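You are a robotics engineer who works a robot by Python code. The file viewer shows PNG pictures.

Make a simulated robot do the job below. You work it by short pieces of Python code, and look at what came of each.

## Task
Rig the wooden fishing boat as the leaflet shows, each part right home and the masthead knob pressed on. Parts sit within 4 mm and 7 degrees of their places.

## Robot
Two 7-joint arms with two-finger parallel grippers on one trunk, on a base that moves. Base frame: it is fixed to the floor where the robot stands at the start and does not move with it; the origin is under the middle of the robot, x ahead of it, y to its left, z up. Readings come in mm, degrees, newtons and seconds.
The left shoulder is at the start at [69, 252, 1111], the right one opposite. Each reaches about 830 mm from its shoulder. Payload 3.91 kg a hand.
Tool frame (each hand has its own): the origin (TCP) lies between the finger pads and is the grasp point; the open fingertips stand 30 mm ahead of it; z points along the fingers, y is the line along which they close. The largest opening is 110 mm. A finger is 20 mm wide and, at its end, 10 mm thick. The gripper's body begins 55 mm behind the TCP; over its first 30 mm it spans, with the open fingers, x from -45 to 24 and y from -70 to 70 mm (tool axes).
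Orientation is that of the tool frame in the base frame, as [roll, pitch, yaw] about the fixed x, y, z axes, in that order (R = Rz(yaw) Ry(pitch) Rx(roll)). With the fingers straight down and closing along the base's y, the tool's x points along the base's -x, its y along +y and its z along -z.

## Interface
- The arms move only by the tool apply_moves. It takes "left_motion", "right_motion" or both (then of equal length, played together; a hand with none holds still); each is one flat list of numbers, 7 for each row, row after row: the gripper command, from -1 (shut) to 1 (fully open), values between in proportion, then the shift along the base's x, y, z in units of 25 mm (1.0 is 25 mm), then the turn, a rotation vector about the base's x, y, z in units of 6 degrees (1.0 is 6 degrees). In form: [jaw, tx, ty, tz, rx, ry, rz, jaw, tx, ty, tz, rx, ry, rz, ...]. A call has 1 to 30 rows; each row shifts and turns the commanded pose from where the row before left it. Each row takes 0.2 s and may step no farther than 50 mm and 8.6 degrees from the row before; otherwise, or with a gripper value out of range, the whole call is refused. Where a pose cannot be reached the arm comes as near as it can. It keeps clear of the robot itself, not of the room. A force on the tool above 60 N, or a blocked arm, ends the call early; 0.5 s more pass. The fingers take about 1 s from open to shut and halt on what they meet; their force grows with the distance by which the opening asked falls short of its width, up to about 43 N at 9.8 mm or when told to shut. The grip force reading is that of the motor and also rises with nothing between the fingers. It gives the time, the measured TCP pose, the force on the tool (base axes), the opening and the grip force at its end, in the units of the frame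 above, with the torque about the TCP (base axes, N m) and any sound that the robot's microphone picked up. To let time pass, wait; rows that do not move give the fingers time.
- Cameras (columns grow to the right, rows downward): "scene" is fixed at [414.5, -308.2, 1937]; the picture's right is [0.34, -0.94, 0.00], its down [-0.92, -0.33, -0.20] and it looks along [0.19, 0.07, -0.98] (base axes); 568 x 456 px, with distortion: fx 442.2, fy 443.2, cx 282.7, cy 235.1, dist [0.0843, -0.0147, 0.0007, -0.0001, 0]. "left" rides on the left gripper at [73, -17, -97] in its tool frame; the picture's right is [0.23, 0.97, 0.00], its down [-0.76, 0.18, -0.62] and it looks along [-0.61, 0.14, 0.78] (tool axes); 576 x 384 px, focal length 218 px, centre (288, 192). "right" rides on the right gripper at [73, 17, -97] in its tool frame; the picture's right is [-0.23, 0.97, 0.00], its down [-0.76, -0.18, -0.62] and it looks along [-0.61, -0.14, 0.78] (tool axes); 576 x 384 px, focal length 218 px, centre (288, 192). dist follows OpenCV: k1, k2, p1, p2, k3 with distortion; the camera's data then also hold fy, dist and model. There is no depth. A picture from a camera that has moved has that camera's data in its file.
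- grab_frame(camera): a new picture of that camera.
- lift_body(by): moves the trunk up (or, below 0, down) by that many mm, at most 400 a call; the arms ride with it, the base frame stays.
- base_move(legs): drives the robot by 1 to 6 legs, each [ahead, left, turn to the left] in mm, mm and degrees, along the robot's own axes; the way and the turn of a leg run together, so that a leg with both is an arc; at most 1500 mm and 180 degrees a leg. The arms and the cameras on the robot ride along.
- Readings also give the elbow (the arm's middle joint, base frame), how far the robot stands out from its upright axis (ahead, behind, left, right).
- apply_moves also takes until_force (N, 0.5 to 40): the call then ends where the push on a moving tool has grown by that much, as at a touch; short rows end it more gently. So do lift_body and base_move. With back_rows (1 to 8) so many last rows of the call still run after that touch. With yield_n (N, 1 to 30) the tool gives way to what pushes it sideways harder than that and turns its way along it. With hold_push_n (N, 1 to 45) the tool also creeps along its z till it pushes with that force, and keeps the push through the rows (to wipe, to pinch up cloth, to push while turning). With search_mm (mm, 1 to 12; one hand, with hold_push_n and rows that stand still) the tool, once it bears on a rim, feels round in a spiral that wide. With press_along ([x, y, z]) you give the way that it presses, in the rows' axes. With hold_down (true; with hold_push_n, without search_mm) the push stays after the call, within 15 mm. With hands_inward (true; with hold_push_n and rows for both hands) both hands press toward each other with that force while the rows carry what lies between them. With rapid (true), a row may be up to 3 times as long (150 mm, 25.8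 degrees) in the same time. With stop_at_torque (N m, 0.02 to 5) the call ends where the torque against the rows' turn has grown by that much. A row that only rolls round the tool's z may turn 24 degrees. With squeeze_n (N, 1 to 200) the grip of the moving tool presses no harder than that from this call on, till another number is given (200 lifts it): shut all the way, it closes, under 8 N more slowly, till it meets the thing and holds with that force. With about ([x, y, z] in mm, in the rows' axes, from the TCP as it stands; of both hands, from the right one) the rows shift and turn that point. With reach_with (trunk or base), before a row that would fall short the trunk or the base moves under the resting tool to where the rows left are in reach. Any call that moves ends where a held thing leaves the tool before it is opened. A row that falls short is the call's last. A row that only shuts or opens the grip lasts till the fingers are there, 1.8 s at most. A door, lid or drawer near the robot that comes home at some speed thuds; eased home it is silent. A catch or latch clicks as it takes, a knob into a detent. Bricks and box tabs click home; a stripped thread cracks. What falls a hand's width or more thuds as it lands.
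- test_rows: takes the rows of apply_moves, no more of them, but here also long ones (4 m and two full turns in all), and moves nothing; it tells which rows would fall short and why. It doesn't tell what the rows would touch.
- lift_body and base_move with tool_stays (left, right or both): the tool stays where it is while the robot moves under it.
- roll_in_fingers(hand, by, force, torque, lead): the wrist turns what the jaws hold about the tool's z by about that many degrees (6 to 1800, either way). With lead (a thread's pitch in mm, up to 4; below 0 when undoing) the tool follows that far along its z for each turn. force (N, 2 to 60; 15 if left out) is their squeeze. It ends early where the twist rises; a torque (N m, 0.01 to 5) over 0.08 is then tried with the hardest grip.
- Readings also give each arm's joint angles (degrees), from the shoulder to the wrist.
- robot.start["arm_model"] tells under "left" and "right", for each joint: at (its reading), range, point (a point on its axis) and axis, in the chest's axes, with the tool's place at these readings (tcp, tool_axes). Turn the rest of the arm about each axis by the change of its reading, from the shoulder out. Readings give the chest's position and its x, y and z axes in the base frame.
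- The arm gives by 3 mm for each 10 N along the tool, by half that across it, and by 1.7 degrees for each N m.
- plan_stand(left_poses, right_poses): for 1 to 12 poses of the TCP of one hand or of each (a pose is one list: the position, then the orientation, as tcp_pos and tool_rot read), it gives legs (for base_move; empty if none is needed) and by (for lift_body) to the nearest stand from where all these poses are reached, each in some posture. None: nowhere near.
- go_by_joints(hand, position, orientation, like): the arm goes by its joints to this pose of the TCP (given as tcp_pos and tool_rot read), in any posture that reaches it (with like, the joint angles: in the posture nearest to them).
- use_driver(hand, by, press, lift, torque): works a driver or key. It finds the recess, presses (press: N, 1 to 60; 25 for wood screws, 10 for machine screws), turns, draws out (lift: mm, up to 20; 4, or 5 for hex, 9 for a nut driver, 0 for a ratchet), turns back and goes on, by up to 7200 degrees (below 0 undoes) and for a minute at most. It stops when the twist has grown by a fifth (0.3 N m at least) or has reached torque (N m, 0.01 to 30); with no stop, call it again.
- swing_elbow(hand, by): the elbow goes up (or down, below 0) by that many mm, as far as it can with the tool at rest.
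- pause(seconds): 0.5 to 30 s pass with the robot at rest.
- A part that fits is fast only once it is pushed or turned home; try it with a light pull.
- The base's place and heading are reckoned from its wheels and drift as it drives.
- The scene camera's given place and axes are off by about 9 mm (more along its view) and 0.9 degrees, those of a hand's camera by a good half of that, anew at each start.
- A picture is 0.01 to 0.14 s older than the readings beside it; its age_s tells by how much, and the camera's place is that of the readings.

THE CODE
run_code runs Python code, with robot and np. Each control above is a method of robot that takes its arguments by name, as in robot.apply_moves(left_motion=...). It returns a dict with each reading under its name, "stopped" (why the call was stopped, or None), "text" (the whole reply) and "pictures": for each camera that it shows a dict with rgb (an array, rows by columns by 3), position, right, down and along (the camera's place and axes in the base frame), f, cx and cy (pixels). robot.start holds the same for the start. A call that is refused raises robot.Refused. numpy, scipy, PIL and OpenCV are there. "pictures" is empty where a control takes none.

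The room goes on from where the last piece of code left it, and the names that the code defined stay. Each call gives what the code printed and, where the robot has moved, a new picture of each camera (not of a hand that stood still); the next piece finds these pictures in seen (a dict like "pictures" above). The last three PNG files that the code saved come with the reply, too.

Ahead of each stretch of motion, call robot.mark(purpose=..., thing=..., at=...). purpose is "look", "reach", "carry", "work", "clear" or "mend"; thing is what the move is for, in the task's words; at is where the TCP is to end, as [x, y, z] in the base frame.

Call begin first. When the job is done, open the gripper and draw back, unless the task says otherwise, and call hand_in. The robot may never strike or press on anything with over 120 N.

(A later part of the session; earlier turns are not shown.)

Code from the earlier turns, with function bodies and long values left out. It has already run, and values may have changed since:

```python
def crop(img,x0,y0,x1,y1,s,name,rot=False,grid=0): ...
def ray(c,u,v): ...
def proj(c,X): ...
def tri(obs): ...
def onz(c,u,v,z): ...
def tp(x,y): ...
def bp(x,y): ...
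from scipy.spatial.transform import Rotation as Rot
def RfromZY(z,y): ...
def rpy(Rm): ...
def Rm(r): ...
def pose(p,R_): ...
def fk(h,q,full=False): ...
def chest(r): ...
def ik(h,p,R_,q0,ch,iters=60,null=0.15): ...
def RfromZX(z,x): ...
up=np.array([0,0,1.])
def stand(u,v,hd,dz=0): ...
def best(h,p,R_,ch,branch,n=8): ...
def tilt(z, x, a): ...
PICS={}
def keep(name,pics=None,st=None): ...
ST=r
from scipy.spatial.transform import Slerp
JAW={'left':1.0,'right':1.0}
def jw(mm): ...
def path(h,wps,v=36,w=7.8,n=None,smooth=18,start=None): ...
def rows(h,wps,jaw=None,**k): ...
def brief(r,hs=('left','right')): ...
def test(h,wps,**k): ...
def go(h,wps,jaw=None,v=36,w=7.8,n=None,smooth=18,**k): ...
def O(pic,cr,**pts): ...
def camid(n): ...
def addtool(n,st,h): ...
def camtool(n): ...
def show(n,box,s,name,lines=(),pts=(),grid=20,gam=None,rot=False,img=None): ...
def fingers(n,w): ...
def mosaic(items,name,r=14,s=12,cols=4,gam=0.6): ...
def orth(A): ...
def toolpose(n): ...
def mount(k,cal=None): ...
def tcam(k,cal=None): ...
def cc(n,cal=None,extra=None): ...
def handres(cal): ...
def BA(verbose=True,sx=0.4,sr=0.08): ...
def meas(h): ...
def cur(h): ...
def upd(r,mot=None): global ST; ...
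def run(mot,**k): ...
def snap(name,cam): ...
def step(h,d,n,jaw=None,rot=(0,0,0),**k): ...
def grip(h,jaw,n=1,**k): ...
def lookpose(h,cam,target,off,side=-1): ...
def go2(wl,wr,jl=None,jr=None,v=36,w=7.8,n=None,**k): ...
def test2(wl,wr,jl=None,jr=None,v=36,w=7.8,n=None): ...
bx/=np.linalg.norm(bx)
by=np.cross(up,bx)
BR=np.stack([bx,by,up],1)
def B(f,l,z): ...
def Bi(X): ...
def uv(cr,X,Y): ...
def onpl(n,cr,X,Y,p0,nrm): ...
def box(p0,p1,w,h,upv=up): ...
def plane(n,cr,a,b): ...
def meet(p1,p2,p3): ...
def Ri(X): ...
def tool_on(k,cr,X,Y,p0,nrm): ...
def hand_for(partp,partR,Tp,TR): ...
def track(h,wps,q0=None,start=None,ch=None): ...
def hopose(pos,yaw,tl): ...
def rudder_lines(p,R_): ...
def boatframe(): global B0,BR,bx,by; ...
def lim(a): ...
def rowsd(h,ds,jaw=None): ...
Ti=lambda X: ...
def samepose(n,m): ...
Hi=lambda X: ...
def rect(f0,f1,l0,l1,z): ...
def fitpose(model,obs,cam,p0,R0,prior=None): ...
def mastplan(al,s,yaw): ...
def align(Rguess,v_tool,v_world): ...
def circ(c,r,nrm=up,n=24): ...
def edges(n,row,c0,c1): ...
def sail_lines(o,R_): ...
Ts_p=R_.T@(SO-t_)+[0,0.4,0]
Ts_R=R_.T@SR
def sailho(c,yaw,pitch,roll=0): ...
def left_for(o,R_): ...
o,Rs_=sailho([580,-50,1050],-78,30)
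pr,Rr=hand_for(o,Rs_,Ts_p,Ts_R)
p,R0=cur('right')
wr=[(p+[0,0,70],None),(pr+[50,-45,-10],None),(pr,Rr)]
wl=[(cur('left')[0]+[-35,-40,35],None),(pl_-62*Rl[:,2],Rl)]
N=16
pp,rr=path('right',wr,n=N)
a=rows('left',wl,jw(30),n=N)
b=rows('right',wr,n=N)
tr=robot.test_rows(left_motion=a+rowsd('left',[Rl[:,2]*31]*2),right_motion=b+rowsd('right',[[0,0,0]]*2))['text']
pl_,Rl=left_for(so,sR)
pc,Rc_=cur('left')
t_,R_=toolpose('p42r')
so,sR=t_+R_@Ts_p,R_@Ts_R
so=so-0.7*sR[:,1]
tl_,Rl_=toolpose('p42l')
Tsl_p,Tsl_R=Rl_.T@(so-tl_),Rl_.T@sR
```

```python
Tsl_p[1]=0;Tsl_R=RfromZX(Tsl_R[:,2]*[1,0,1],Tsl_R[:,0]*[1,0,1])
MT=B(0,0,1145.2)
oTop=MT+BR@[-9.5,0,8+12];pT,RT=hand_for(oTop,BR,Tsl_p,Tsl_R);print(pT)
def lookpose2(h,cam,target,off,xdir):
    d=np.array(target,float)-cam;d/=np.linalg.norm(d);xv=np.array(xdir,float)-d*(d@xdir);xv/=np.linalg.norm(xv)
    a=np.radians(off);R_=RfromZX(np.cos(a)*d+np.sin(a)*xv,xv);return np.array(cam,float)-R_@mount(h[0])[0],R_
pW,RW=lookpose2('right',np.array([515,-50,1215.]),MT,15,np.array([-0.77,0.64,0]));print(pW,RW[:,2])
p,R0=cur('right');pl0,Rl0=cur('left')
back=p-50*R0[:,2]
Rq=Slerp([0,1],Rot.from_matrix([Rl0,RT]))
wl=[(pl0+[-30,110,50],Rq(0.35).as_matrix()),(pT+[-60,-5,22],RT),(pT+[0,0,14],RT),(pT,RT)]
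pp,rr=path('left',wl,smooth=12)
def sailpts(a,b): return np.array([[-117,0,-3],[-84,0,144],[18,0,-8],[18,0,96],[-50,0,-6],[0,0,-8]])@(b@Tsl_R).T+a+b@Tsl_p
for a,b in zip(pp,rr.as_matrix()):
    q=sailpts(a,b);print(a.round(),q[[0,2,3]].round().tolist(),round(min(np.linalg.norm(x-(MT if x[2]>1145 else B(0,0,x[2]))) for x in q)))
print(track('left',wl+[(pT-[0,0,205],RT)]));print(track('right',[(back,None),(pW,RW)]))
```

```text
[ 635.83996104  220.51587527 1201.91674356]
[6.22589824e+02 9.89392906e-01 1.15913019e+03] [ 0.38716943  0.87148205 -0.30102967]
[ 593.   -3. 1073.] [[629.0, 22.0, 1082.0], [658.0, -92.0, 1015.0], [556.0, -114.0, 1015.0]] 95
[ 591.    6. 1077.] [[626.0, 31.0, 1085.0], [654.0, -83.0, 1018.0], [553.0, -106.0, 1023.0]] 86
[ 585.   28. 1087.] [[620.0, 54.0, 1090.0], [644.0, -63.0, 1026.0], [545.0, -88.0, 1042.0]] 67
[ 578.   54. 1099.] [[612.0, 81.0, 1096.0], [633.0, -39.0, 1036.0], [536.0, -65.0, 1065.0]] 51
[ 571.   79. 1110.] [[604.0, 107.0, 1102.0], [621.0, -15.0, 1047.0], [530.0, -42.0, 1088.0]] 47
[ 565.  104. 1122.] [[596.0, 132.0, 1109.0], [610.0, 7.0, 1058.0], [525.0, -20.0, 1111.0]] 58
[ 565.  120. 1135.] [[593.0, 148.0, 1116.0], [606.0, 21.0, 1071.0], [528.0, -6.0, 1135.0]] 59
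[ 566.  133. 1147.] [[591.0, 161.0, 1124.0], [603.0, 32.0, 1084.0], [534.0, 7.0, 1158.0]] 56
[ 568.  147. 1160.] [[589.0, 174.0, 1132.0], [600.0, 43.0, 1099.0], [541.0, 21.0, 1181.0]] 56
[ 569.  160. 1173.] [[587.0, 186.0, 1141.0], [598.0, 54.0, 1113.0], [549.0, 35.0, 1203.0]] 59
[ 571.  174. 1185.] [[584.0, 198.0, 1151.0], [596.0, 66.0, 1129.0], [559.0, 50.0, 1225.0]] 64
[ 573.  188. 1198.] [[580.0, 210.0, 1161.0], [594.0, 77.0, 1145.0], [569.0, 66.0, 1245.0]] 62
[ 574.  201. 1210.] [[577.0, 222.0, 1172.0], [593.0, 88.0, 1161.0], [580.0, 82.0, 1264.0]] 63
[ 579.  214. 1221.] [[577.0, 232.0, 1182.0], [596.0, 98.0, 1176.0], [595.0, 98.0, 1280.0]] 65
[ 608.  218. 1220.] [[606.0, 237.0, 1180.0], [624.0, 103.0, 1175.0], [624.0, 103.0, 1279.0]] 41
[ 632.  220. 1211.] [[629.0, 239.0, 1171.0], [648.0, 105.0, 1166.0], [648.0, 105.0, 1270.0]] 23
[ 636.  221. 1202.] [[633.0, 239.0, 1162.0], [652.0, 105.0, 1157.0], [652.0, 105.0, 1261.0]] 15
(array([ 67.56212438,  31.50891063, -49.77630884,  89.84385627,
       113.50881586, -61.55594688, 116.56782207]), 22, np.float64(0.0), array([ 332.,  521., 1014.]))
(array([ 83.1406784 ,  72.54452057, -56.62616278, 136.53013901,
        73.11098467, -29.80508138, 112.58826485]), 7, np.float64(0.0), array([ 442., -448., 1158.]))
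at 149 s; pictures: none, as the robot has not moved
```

```python
def grid3(x,y,z,n=(3,3,5)): return np.array([[a,b,c] for a in np.linspace(*x,n[0]) for b in np.linspace(*y,n[1]) for c in np.linspace(*z,n[2])])
def handpts(h,w):
    s=1 if h=='right' else -1
    return np.vstack([grid3((-10,10),(k*w/2,k*(w/2+10)),(5,30),(3,2,4)) for k in(1,-1)]+[grid3((-10,10),(k*w/2,k*(w/2+18)),(-55,5),(3,2,6)) for k in(1,-1)]+[grid3((-45,24),(-70,70),(-125,-55),(6,11,5)),grid3((62,100),(s*0,s*38),(-130,-92),(3,3,3)),grid3((-55,55),(-55,55),(-245,-135),(5,5,5))])
from scipy.spatial import cKDTree
def mind(A,B_): return cKDTree(A).query(B_)[0].min()
def play(h,m):
    p,R_=cur(h);out=[]
    for x in np.reshape(m,(-1,7)):
        p=p+25*x[1:4];R_=Rot.from_rotvec(np.radians(6*x[4:])).as_matrix()@R_;out.append((p,R_,(x[0]+1)*55))
    return out
sailc=np.array([[f*(109.8-0.205*u)*-1,0,u*(1+0.46*f)] for f in np.linspace(0,1,12) for u in np.linspace(0,96,10)]+[[-117,0,-3],[-84,0,144],[18,0,-8],[18,0,96],[9,9,96],[9,-9,96],[9,9,-8],[9,-9,-8]])
mastc=np.array([B(0,0,z) for z in np.arange(955,1146,5)])
def hold(h,n,jaw=None): return [JAW[h] if jaw is None else jaw,0,0,0,0,0,0]*n
wl[0]=(pl0+[-38,110,45],wl[0][1])
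ml=hold('left',3)+rows('left',wl,smooth=12);N=len(ml)//7
back=p-85*R0[:,2]
mr=rows('right',[(back,None)],1.0,n=5)+hold('right',2,1.0)+rows('right',[(pW,RW)],1.0,n=N-7,start=(back,R0))
print(N,lim(np.reshape(ml,(-1,7))),lim(np.reshape(mr,(-1,7))))
for (a,A,wa),(b,B_,wb) in zip(play('left',ml),play('right',mr)):
    sl=(sailc@Tsl_R.T+Tsl_p)@A.T+a;hl_=handpts('left',3)@A.T+a;hr_=handpts('right',110)@B_.T+b
    print(round(mind(sl,hr_)),round(mind(hl_,hr_)),round(mind(mastc,hl_)),round(mind(mastc,hr_)),round(mind(mastc,sl)),end=' | ')
print(robot.test_rows(left_motion=ml,right_motion=mr)['text'])
print(robot.test_rows(left_motion=ml+rowsd('left',[[0,0,-41]]*5),right_motion=mr+hold('right',5,1.0))['text'])
```

```text
19 True True
4 10 58 139 95 | 21 12 58 147 95 | 41 20 58 155 95 | 62 39 60 163 86 | 74 67 59 166 68 | 72 80 50 166 54 | 57 92 54 166 53 | 53 108 69 162 64 | 48 114 71 152 65 | 47 117 68 141 65 | 52 121 67 131 65 | 59 125 70 122 65 | 68 131 77 115 64 | 73 138 88 110 58 | 73 146 100 105 56 | 74 153 111 101 57 | 70 148 102 96 35 | 73 143 95 93 22 | 77 141 91 92 15 | every row is in reach
every row is in reach
at 149 s; pictures: scene
```

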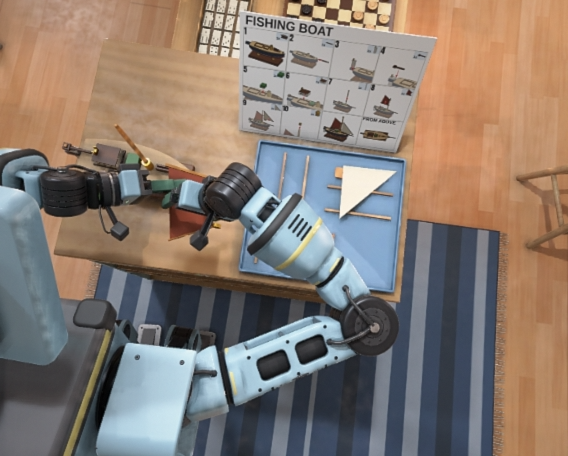

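```python
robot.mark(purpose="carry",thing="mainsail",at=pT.tolist())
grip('right',1.0)
run({'left':ml,'right':mr})
snap('p43r','right');snap('p43l','left');snap('p43s','scene')
tl_,Rl_=toolpose('p43l');so,sR=tl_+Rl_@Tsl_p,Rl_@Tsl_R;print(Bi(so+sR@[9.5,0,-8]),Bi(so+sR@[9.5,0,88]))
ls=sail_lines(so,sR)+[[B(0,0,954),MT]]
show('p43r',(60,20,576,230),2.8,'a.png',ls,grid=20)
show('p43l',(240,0,340,180),7,'b.png',ls,grid=10)
```

```text
t 149.3 stopped None
right [568.3, -64.0, 1069.9] [150.1, 0.1, -167.5] F [0.2, -0.5, 0.1] T [0.0, 0.02, -0.04] w 109.8 0.1 q [91.6, 68.2, -62.1, 128.1, 106.6, -76.9, 59.2]
>> right joints allow a turn about the tool's z of: [110.0, -230.0]
t 153.7 stopped None
left [635.6, 221.5, 1203.7] [-179.1, -70.2, -83.0] F [-0.2, -0.6, 0.2] T [0.03, -0.01, -0.01] w 2.2 42.8 q [93.2, 34.7, -53.5, 93.8, 123.6, -63.0, 136.0]
right [621.0, 1.4, 1158.2] [107.5, -4.8, 154.7] F [0.3, -0.2, 0.7] T [0.01, 0.01, -0.02] w 109.8 0.1 q [85.3, 73.0, -58.9, 136.6, 73.3, -29.0, 112.8]
>> left joints allow a turn about the tool's z of: [310.0, -60.0]
>> right joints allow a turn about the tool's z of: [60.0, -290.0]
[-1.3000e+00 -7.0000e-01  1.1573e+03] [-1.3000e+00 -1.2000e+00  1.2533e+03]
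at 154 s; pictures: scene, right, left, a.png, b.png
```

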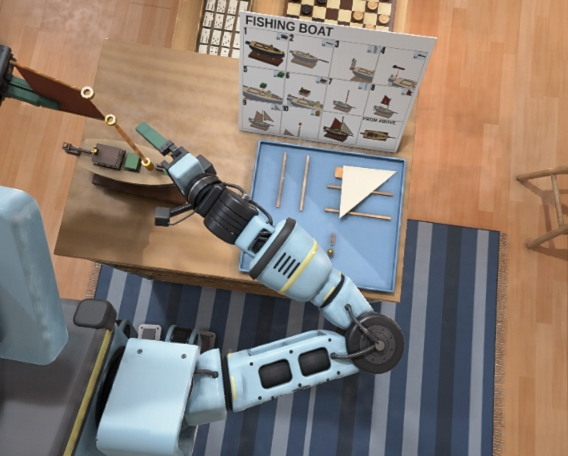

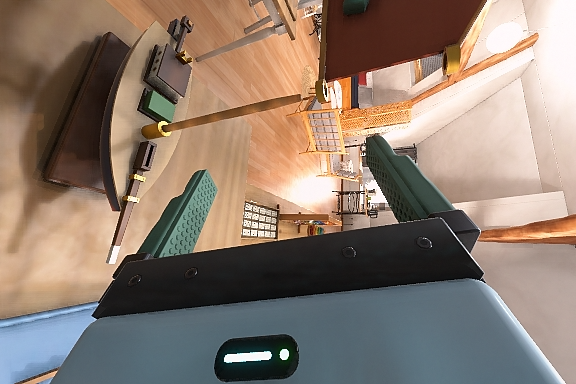

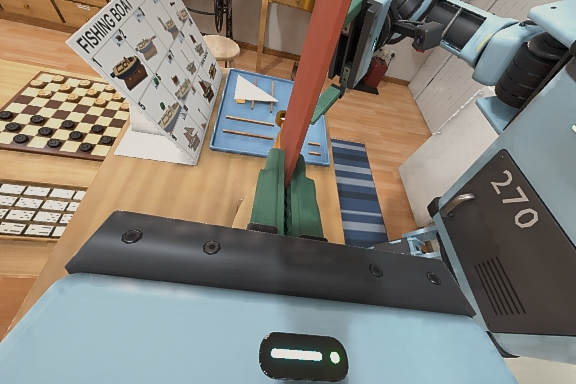

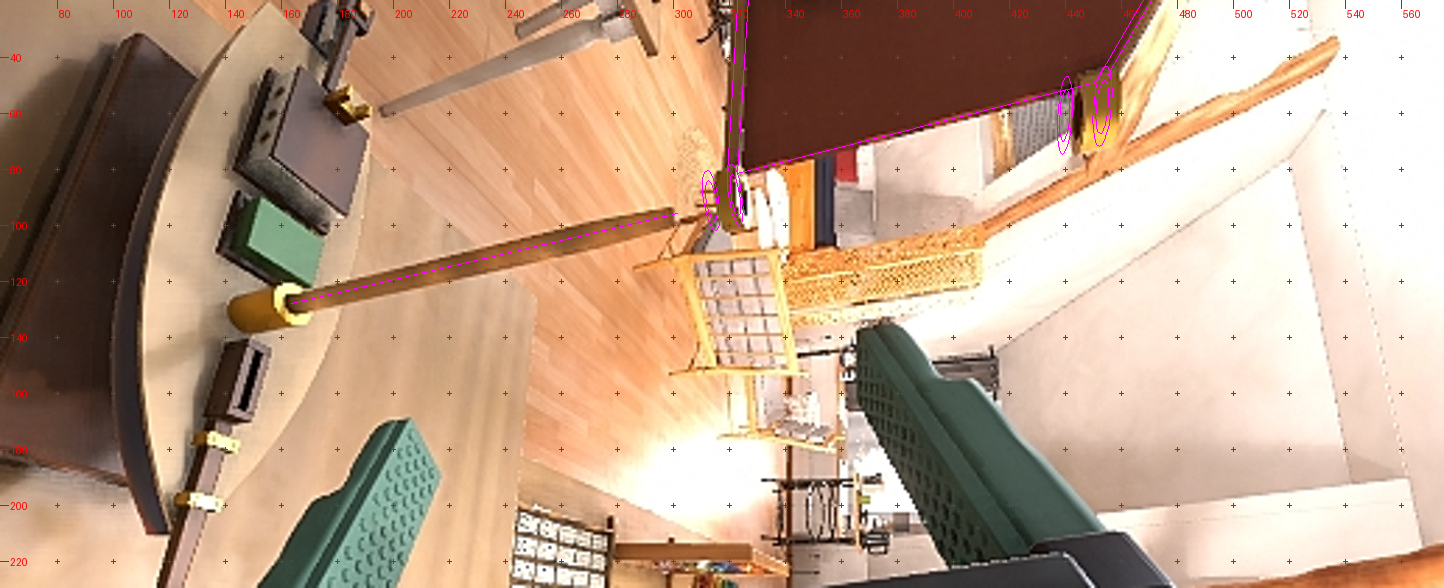

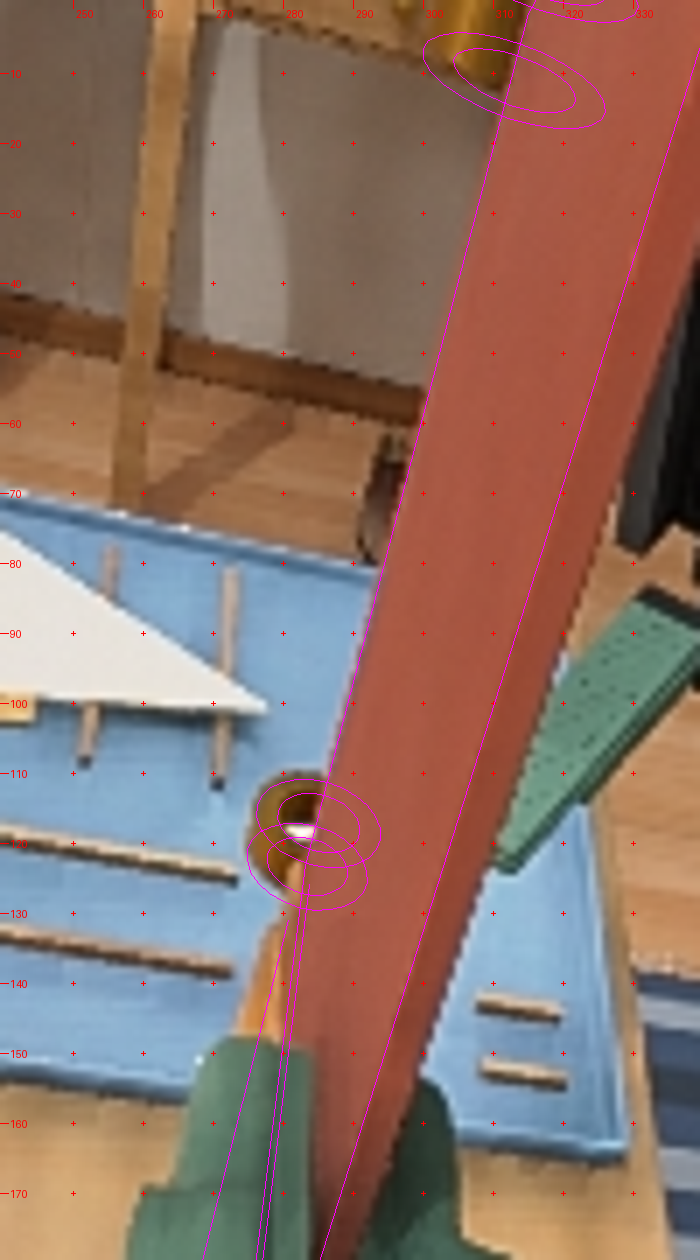

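```python
show('p43r',(280,65,345,115),16,'a.png',grid=5)
show('p43r',(425,30,480,85),14,'b.png',grid=5)
show('p43s',(70,75,135,145),14,'c.png',[],[MT,so+sR@[9.5,0,0],so+sR@[9.5,0,96]],grid=5)
```

```text
at 154 s; pictures: a.png, b.png, c.png
```

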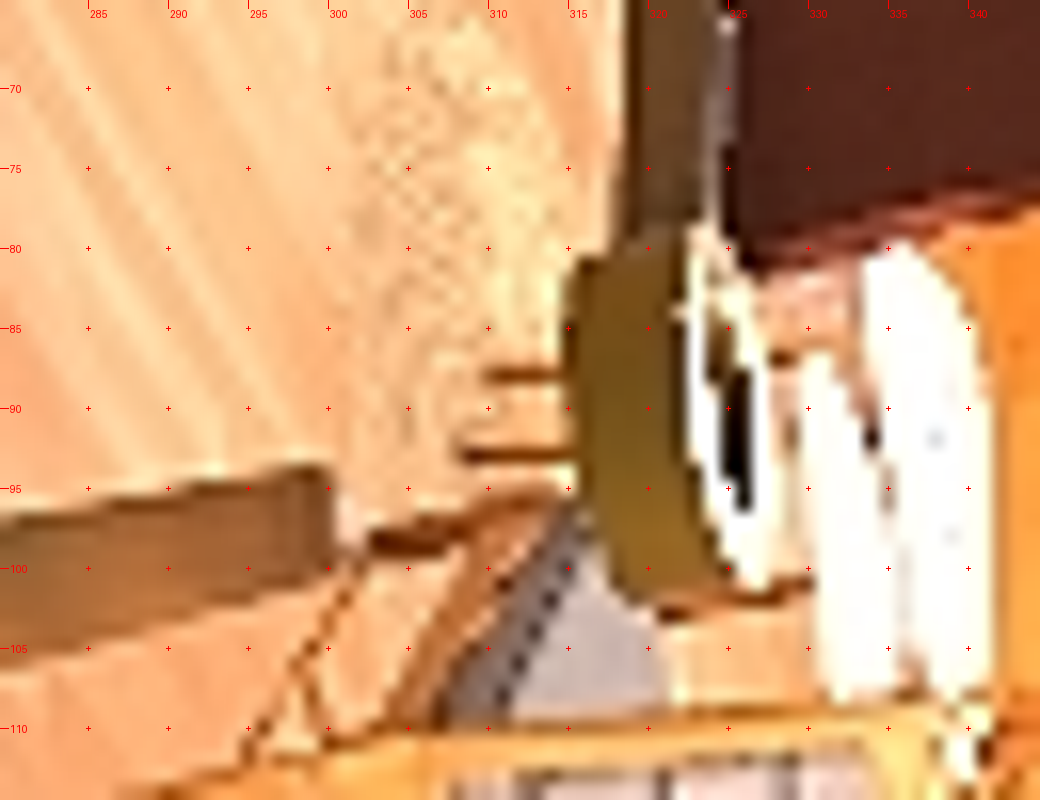

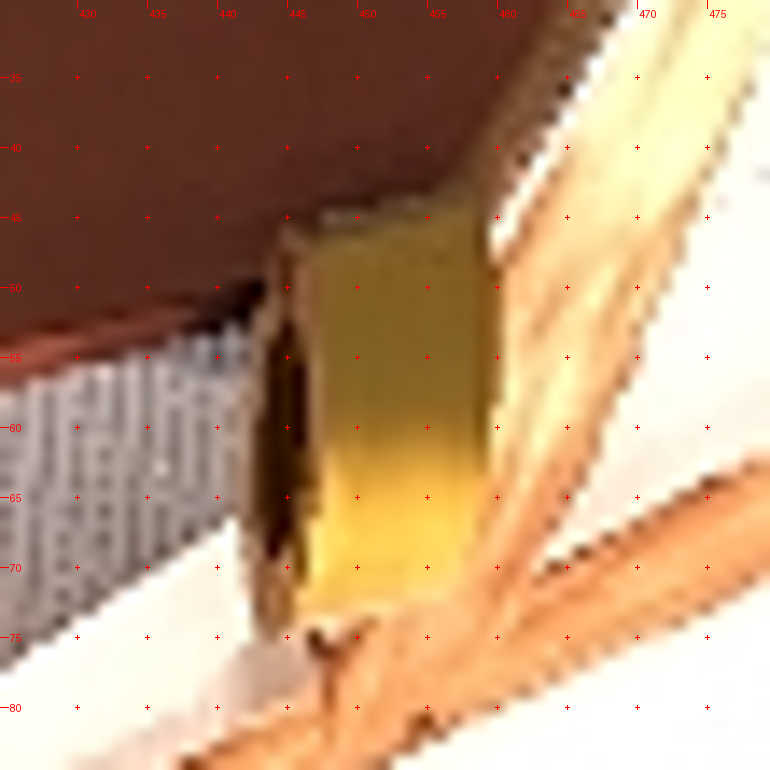

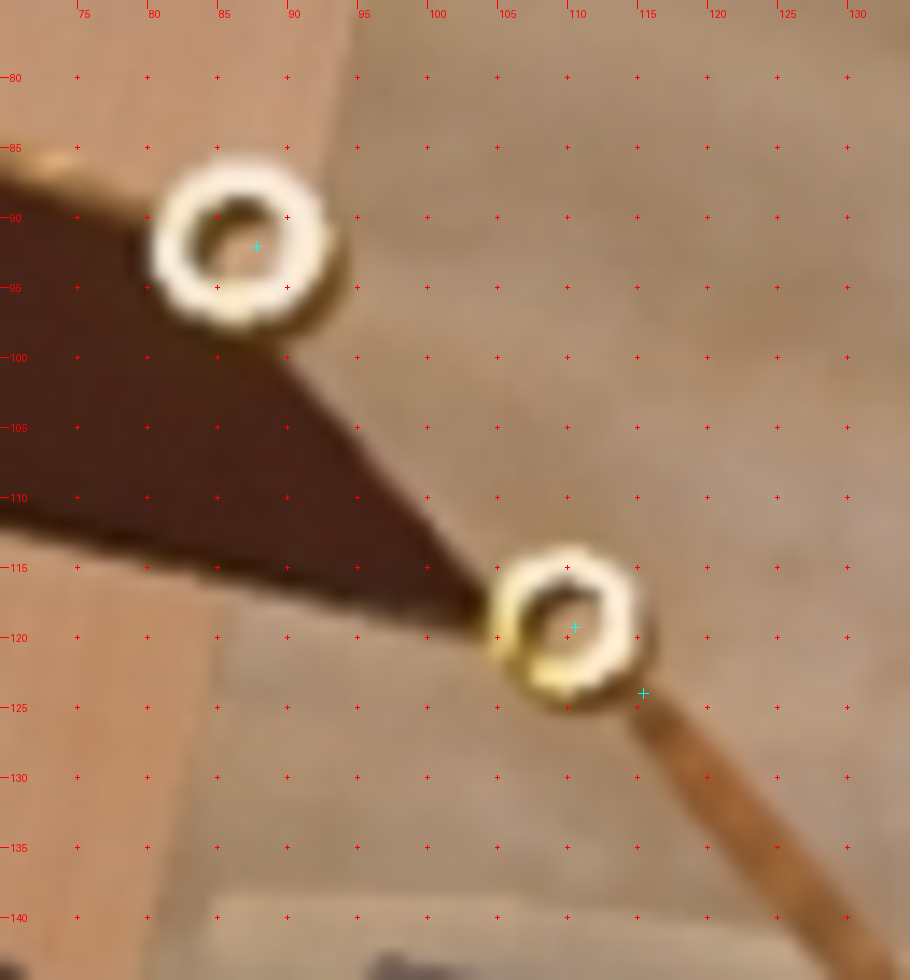

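```python
cR_,cS,cL=cc('p43r'),cc('p43s'),cc('p43l')
a=tri([(cR_,*uv((280,65,16),732,412)),(cS,*uv((70,75,14),562,619))]);print('lower top',Bi(a[0]),a[1],proj(cL,a[0]))
b=tri([(cR_,*uv((425,30,14),468,395)),(cS,*uv((70,75,14),237,241))]);print('upper top',Bi(b[0]),b[1])
m=tri([(cR_,*uv((280,65,16),335,517)),(cS,*uv((60,100,8),443,201))]);print('masthead',Bi(m[0]),m[1],proj(cL,m[0]))
print('socket in right',Bi(onpl('p43r',(60,20,2.8),290,303,[0,0,954],up)))
show('p43l',(262,100,302,155),18,'a.png',[circ(a[0],9),circ(a[0],5.7),circ(m[0],3.3),[m[0],B(0,0,954)]],grid=5)
```

```text
lower top [-1.100e+00 -4.000e-01  1.168e+03] [[-0.0, -1.3], [0.6, -0.2]] [285.35292113 114.60972277]
upper top [-1.2000e+00 -1.8000e+00  1.2642e+03] [[0.3, -1.6], [0.6, -0.3]]
masthead [-2.0000e-01 -3.0000e-01  1.1443e+03] [[-0.1, -1.3], [0.6, -0.2]] [280.81975476 131.78646549]
socket in right [ 1.00e-01 -6.00e-01  9.54e+02]
at 154 s; pictures: a.png
```

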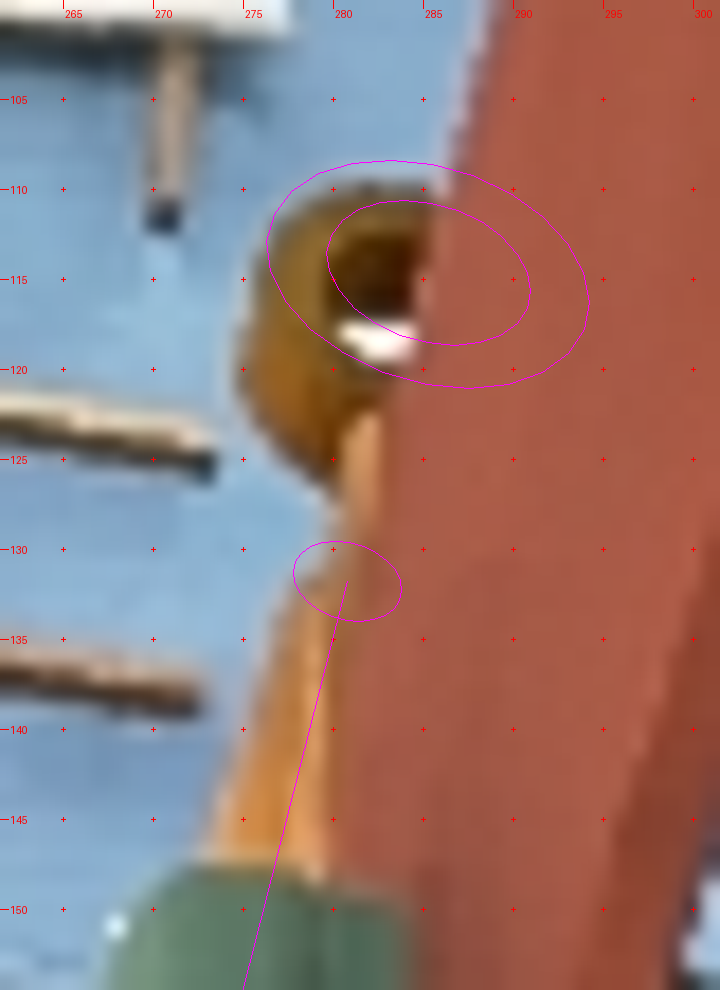

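```python
robot.mark(purpose="work",thing="mainsail",at=(cur('left')[0]-[0,0,206]).tolist())
first=np.r_[-1,(0.9*bx+0.3*by+[0,0,-4])/25,-0.55*bx/6].tolist()
ds=[[0,0,-4.5]]*2+[[0,0,-2.5]]*5+[[0,0,-4.8]]*15+[[0,0,-4],[0,0,-2.5]]
r=run({'left':first+rowsd('left',ds)},until_force=3)
snap('p44r','right');snap('p44l','left');snap('p44s','scene');samepose('p44r','p43r')
show('p44r',(200,60,345,135),9,'a.png',grid=5)
show('p44s',(95,100,150,165),13,'c.png',grid=5)
```

```text
t 159.1 stopped None
left [636.9, 219.6, 1097.4] [178.6, -70.6, -80.9] F [-0.1, 0.3, -0.1] T [0.01, -0.02, 0.0] w 2.2 42.9 q [82.3, 35.7, -56.3, 94.6, 121.5, -58.6, 126.2]
>> left joints allow a turn about the tool's z of: [300.0, -70.0]
at 159 s; pictures: scene, left, a.png, c.png
```

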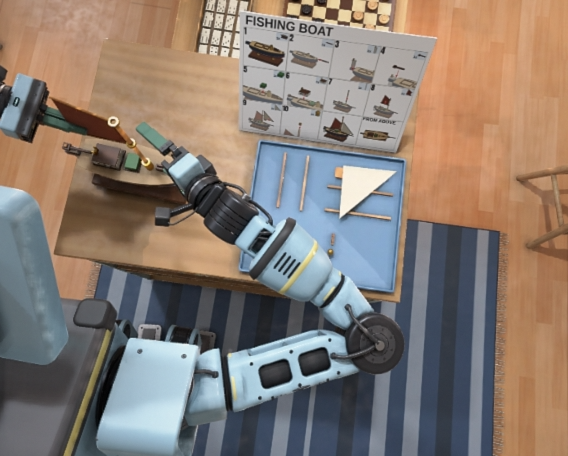

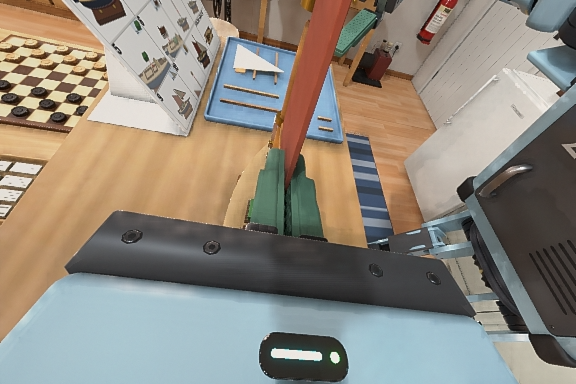

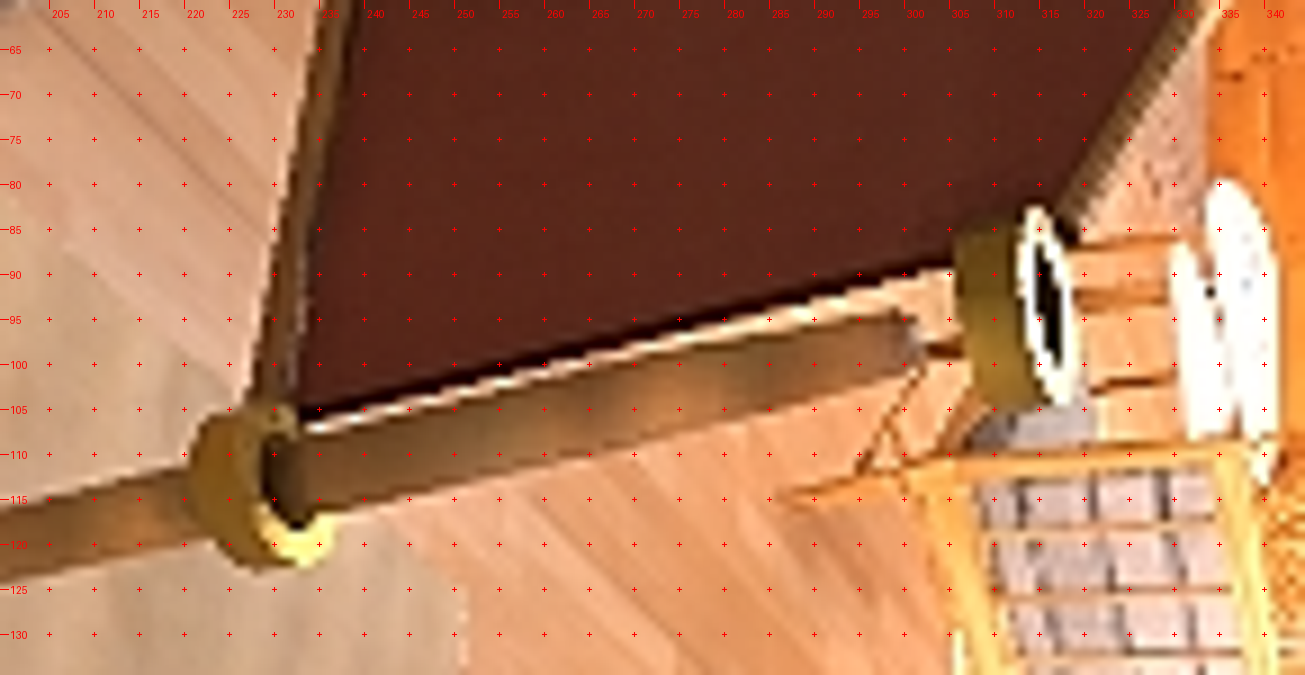

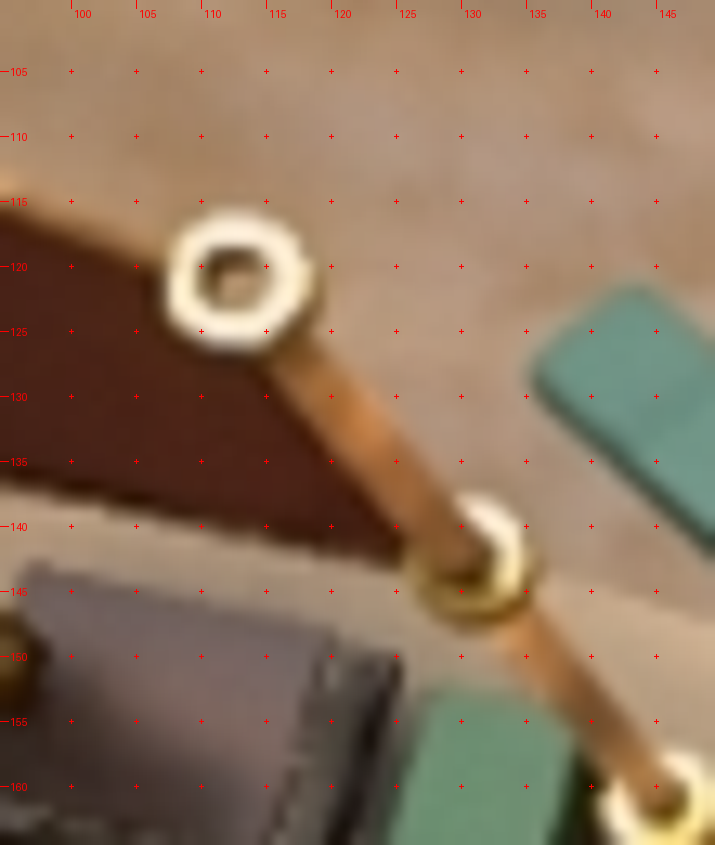

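```python
import inspect
print(cur('left')[0], rpy(cur('left')[1]) if 'rpy' in globals() else None)
print(meas('left')[0])
print(cur('right')[0])
print([k for k in PICS.keys()][-12:])
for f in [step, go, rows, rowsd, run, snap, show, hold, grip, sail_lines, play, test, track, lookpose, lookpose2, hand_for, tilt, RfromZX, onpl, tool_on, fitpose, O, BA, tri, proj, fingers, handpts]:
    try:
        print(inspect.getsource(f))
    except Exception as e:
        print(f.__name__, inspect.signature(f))
```

```text
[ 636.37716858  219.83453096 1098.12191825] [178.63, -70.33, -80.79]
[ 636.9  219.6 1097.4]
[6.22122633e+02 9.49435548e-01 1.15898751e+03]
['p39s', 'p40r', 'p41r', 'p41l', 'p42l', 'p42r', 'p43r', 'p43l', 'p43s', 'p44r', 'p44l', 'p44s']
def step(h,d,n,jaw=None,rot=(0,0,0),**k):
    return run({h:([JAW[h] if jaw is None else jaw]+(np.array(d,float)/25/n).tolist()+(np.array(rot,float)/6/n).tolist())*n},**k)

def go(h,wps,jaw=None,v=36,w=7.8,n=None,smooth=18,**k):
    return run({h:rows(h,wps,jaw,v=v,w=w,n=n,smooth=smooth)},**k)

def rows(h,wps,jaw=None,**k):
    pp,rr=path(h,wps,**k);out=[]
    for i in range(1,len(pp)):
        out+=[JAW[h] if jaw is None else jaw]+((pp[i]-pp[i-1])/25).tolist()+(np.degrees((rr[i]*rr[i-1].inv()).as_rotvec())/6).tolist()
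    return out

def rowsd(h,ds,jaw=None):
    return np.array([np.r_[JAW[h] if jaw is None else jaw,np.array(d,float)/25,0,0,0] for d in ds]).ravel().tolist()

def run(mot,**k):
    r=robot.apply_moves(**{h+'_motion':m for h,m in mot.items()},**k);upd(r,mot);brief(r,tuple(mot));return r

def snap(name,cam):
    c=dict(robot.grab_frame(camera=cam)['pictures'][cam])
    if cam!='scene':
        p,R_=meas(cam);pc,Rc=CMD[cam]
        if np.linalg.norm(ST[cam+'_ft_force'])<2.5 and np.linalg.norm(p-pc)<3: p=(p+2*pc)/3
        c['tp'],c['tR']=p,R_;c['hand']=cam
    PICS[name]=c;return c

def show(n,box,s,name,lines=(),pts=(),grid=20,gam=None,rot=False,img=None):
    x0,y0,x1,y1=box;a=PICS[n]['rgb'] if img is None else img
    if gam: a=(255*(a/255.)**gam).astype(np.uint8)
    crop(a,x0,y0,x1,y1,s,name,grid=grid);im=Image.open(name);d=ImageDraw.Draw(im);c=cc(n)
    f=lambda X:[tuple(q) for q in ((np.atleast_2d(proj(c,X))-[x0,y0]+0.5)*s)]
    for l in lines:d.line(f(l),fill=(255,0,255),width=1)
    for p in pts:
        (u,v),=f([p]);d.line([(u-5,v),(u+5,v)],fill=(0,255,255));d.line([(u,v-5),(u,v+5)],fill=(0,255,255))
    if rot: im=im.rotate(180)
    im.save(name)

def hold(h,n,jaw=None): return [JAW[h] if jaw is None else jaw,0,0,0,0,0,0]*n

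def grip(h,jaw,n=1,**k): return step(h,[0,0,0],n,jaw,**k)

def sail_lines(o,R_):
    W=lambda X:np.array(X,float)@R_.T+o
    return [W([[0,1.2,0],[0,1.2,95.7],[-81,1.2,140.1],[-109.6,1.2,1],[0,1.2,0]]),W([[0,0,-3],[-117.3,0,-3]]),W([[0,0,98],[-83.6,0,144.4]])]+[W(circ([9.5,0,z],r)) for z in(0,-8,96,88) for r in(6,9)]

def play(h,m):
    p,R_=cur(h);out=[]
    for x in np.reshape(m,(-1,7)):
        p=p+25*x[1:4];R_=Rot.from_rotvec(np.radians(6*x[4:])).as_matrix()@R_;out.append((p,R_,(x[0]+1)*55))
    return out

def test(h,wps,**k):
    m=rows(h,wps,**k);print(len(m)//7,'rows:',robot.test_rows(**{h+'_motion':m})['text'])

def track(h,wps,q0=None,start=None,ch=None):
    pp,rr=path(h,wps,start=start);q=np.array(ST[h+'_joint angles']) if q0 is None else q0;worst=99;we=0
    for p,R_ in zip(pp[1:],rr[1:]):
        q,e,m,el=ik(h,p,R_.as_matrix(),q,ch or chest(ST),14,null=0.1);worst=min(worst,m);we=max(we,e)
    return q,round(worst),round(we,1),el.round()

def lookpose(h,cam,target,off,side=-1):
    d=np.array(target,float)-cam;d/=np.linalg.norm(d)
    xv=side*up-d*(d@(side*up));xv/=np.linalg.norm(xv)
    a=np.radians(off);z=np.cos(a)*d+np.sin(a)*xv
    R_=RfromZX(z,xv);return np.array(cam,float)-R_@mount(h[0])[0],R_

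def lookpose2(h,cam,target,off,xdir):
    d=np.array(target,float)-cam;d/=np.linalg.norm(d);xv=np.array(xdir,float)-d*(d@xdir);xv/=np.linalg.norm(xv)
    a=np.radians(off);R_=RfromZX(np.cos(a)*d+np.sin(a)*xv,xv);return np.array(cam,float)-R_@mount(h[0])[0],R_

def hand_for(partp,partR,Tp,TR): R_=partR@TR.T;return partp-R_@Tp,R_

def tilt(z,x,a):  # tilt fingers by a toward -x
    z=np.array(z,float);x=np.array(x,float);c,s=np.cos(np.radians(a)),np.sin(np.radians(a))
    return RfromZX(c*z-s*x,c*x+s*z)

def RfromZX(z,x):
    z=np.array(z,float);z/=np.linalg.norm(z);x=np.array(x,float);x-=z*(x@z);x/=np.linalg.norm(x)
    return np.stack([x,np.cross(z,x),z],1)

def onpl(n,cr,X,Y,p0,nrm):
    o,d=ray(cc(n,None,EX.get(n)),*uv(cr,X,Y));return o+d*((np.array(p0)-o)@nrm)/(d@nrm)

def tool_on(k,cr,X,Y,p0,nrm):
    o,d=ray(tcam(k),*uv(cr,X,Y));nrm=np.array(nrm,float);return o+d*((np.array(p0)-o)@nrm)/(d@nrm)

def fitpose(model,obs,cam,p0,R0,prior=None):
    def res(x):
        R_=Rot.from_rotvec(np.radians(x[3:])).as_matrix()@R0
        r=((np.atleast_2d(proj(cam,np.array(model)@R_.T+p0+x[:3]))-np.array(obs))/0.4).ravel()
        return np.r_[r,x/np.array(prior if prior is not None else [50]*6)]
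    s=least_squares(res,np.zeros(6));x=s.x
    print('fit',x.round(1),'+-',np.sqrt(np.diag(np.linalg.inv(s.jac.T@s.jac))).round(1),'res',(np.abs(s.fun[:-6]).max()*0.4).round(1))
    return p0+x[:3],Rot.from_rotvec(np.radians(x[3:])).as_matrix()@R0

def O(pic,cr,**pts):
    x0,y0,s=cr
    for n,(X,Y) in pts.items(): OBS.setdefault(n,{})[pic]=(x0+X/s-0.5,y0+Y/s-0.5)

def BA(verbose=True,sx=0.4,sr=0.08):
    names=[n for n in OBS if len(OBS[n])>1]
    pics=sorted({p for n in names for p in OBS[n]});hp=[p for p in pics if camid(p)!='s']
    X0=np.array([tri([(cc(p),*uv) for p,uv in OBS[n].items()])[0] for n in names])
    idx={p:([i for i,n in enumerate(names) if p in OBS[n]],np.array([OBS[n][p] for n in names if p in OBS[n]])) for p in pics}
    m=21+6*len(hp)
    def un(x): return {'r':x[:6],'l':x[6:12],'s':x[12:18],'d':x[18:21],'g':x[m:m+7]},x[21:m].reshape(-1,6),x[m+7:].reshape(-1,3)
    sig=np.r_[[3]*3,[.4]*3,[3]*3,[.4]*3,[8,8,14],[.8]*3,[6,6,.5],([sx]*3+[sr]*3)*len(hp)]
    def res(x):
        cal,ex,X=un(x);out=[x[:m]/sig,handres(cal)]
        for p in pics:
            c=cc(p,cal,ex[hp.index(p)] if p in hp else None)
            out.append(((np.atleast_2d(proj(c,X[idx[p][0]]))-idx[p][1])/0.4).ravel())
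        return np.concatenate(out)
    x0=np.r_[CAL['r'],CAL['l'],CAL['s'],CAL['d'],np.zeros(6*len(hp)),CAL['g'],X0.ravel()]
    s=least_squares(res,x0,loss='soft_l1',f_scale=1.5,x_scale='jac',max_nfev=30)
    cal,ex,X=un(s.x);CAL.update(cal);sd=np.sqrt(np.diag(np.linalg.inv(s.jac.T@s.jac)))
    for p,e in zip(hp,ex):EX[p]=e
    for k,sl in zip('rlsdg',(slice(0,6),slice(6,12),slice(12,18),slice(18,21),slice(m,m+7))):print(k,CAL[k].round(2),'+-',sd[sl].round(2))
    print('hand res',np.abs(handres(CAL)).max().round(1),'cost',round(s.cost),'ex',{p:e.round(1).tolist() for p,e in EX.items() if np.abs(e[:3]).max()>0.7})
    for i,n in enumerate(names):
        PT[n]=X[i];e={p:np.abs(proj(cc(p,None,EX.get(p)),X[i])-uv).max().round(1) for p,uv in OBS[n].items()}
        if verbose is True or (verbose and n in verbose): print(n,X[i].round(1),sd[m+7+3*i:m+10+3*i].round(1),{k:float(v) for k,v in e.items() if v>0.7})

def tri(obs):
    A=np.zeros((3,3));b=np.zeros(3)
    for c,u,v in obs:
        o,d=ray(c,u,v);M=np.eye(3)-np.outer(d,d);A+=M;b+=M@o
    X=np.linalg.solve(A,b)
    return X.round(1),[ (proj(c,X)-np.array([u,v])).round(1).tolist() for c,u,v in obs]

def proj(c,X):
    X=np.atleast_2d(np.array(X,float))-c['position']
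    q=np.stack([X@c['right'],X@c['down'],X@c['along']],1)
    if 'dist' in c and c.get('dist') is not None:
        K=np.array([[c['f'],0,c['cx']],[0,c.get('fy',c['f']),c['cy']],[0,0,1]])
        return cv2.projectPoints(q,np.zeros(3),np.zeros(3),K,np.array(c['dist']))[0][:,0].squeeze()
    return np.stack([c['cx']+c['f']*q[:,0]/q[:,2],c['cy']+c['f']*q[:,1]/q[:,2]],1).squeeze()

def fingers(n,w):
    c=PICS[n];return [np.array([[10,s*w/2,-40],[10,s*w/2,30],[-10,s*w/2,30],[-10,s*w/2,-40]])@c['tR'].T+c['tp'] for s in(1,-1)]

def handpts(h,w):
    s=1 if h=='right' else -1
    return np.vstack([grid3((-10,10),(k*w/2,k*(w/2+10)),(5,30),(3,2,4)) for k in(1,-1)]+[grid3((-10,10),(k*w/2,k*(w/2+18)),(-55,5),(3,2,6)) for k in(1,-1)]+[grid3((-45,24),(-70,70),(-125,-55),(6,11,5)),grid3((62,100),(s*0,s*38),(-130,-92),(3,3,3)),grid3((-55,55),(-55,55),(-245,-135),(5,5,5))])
at 159 s; pictures: none, as the robot has not moved
```

```python
from PIL import Image
Image.fromarray(PICS['p44r']['rgb']).resize((1152,768),Image.LANCZOS).save('a.png')
Image.fromarray(PICS['p44l']['rgb']).resize((1152,768),Image.LANCZOS).save('b.png')
Image.fromarray(PICS['p44s']['rgb']).resize((1136,912),Image.LANCZOS).save('c.png')
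print(Tsl_p,Tsl_R,MT)
print(ST['left_ft_force'])
p,R_=meas('left')
o=p+R_@Tsl_p; Rs=R_@Tsl_R
print(Bi(o),Bi(o+Rs@[9.5,0,0]),Bi(o+Rs@[9.5,0,88]),Bi(o+Rs@[-117,0,-3]))
```

```text
[ -1.27158086   0.         104.98639458] [[ 0.338331    0.          0.94102717]
 [ 0.         -1.          0.        ]
 [ 0.94102717  0.         -0.338331  ]] [ 650.92534242  113.71112896 1145.2       ]
[-0.1, 0.3, -0.1]
[-8.2000e+00  2.0000e-01  1.0613e+03] [1.3000e+00 1.0000e-01 1.0614e+03] [7.0000e-01 9.0000e-01 1.1494e+03] [-1.2520e+02  7.0000e-01  1.0576e+03]
at 159 s; pictures: a.png, b.png, c.png
```

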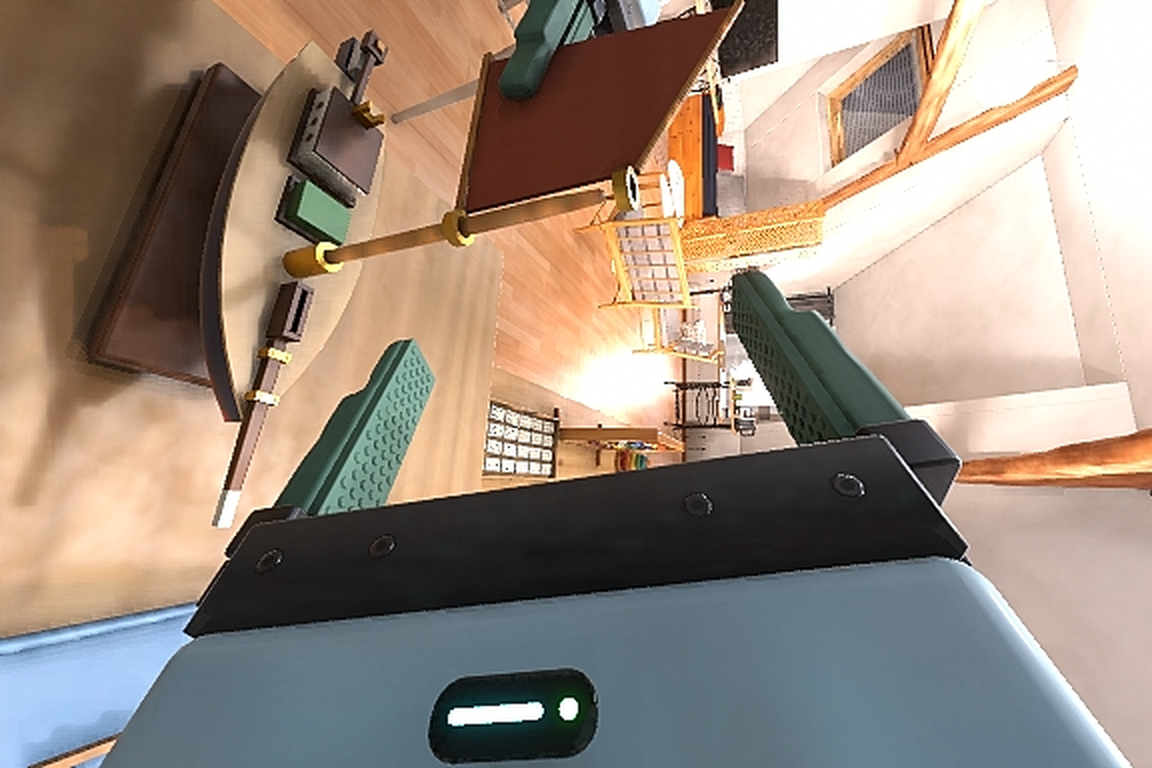

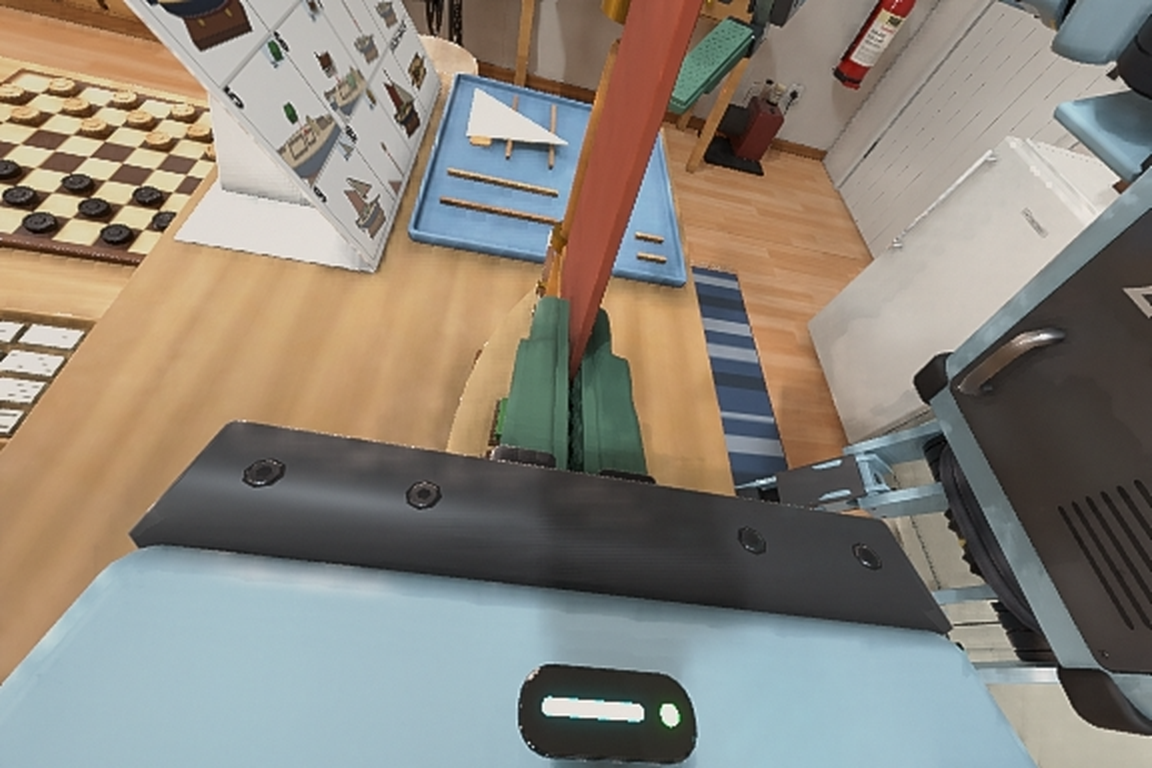

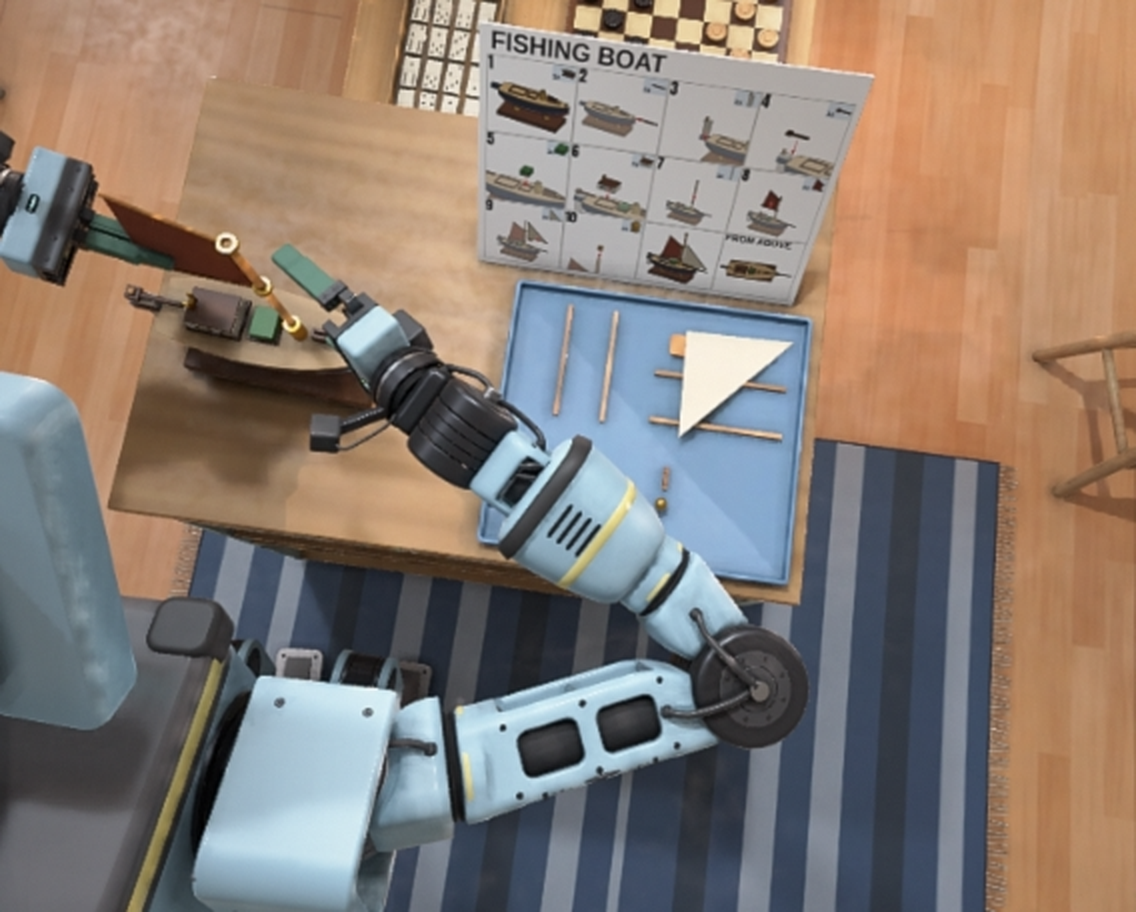

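```python
p,R_=cur('left')
robot.mark(purpose='carry',thing='mainsail',at=(p+[0,0,-100]).tolist())
r=run({'left':rowsd('left',[[0,0,-2.5]]*5+[[0,0,-4.8]]*15)},until_force=3)
snap('p45r','right');snap('p45l','left');snap('p45s','scene')
p,R_=meas('left');o=p+R_@Tsl_p; Rs=R_@Tsl_R
show('p45r',(110,0,330,150),5,'a.png',grid=None)
show('p45r',(110,0,330,150),5,'b.png',lines=sail_lines(o,Rs),grid=None)
print(Bi(o+Rs@[9.5,0,0]),Bi(o+Rs@[-117,0,-3]))
```

```text
t 163.5 stopped None
left [635.7, 220.0, 1014.0] [178.5, -70.6, -80.8] F [-0.4, 0.1, -0.8] T [-0.01, -0.01, -0.04] w 2.2 43.4 q [73.6, 34.4, -56.9, 90.6, 119.9, -57.5, 116.3]
>> left joints allow a turn about the tool's z of: [290.0, -80.0]
[ 7.00e-01 -1.00e+00  9.78e+02] [-1.257e+02 -5.000e-01  9.742e+02]
at 163 s; pictures: scene, left, a.png, b.png
```

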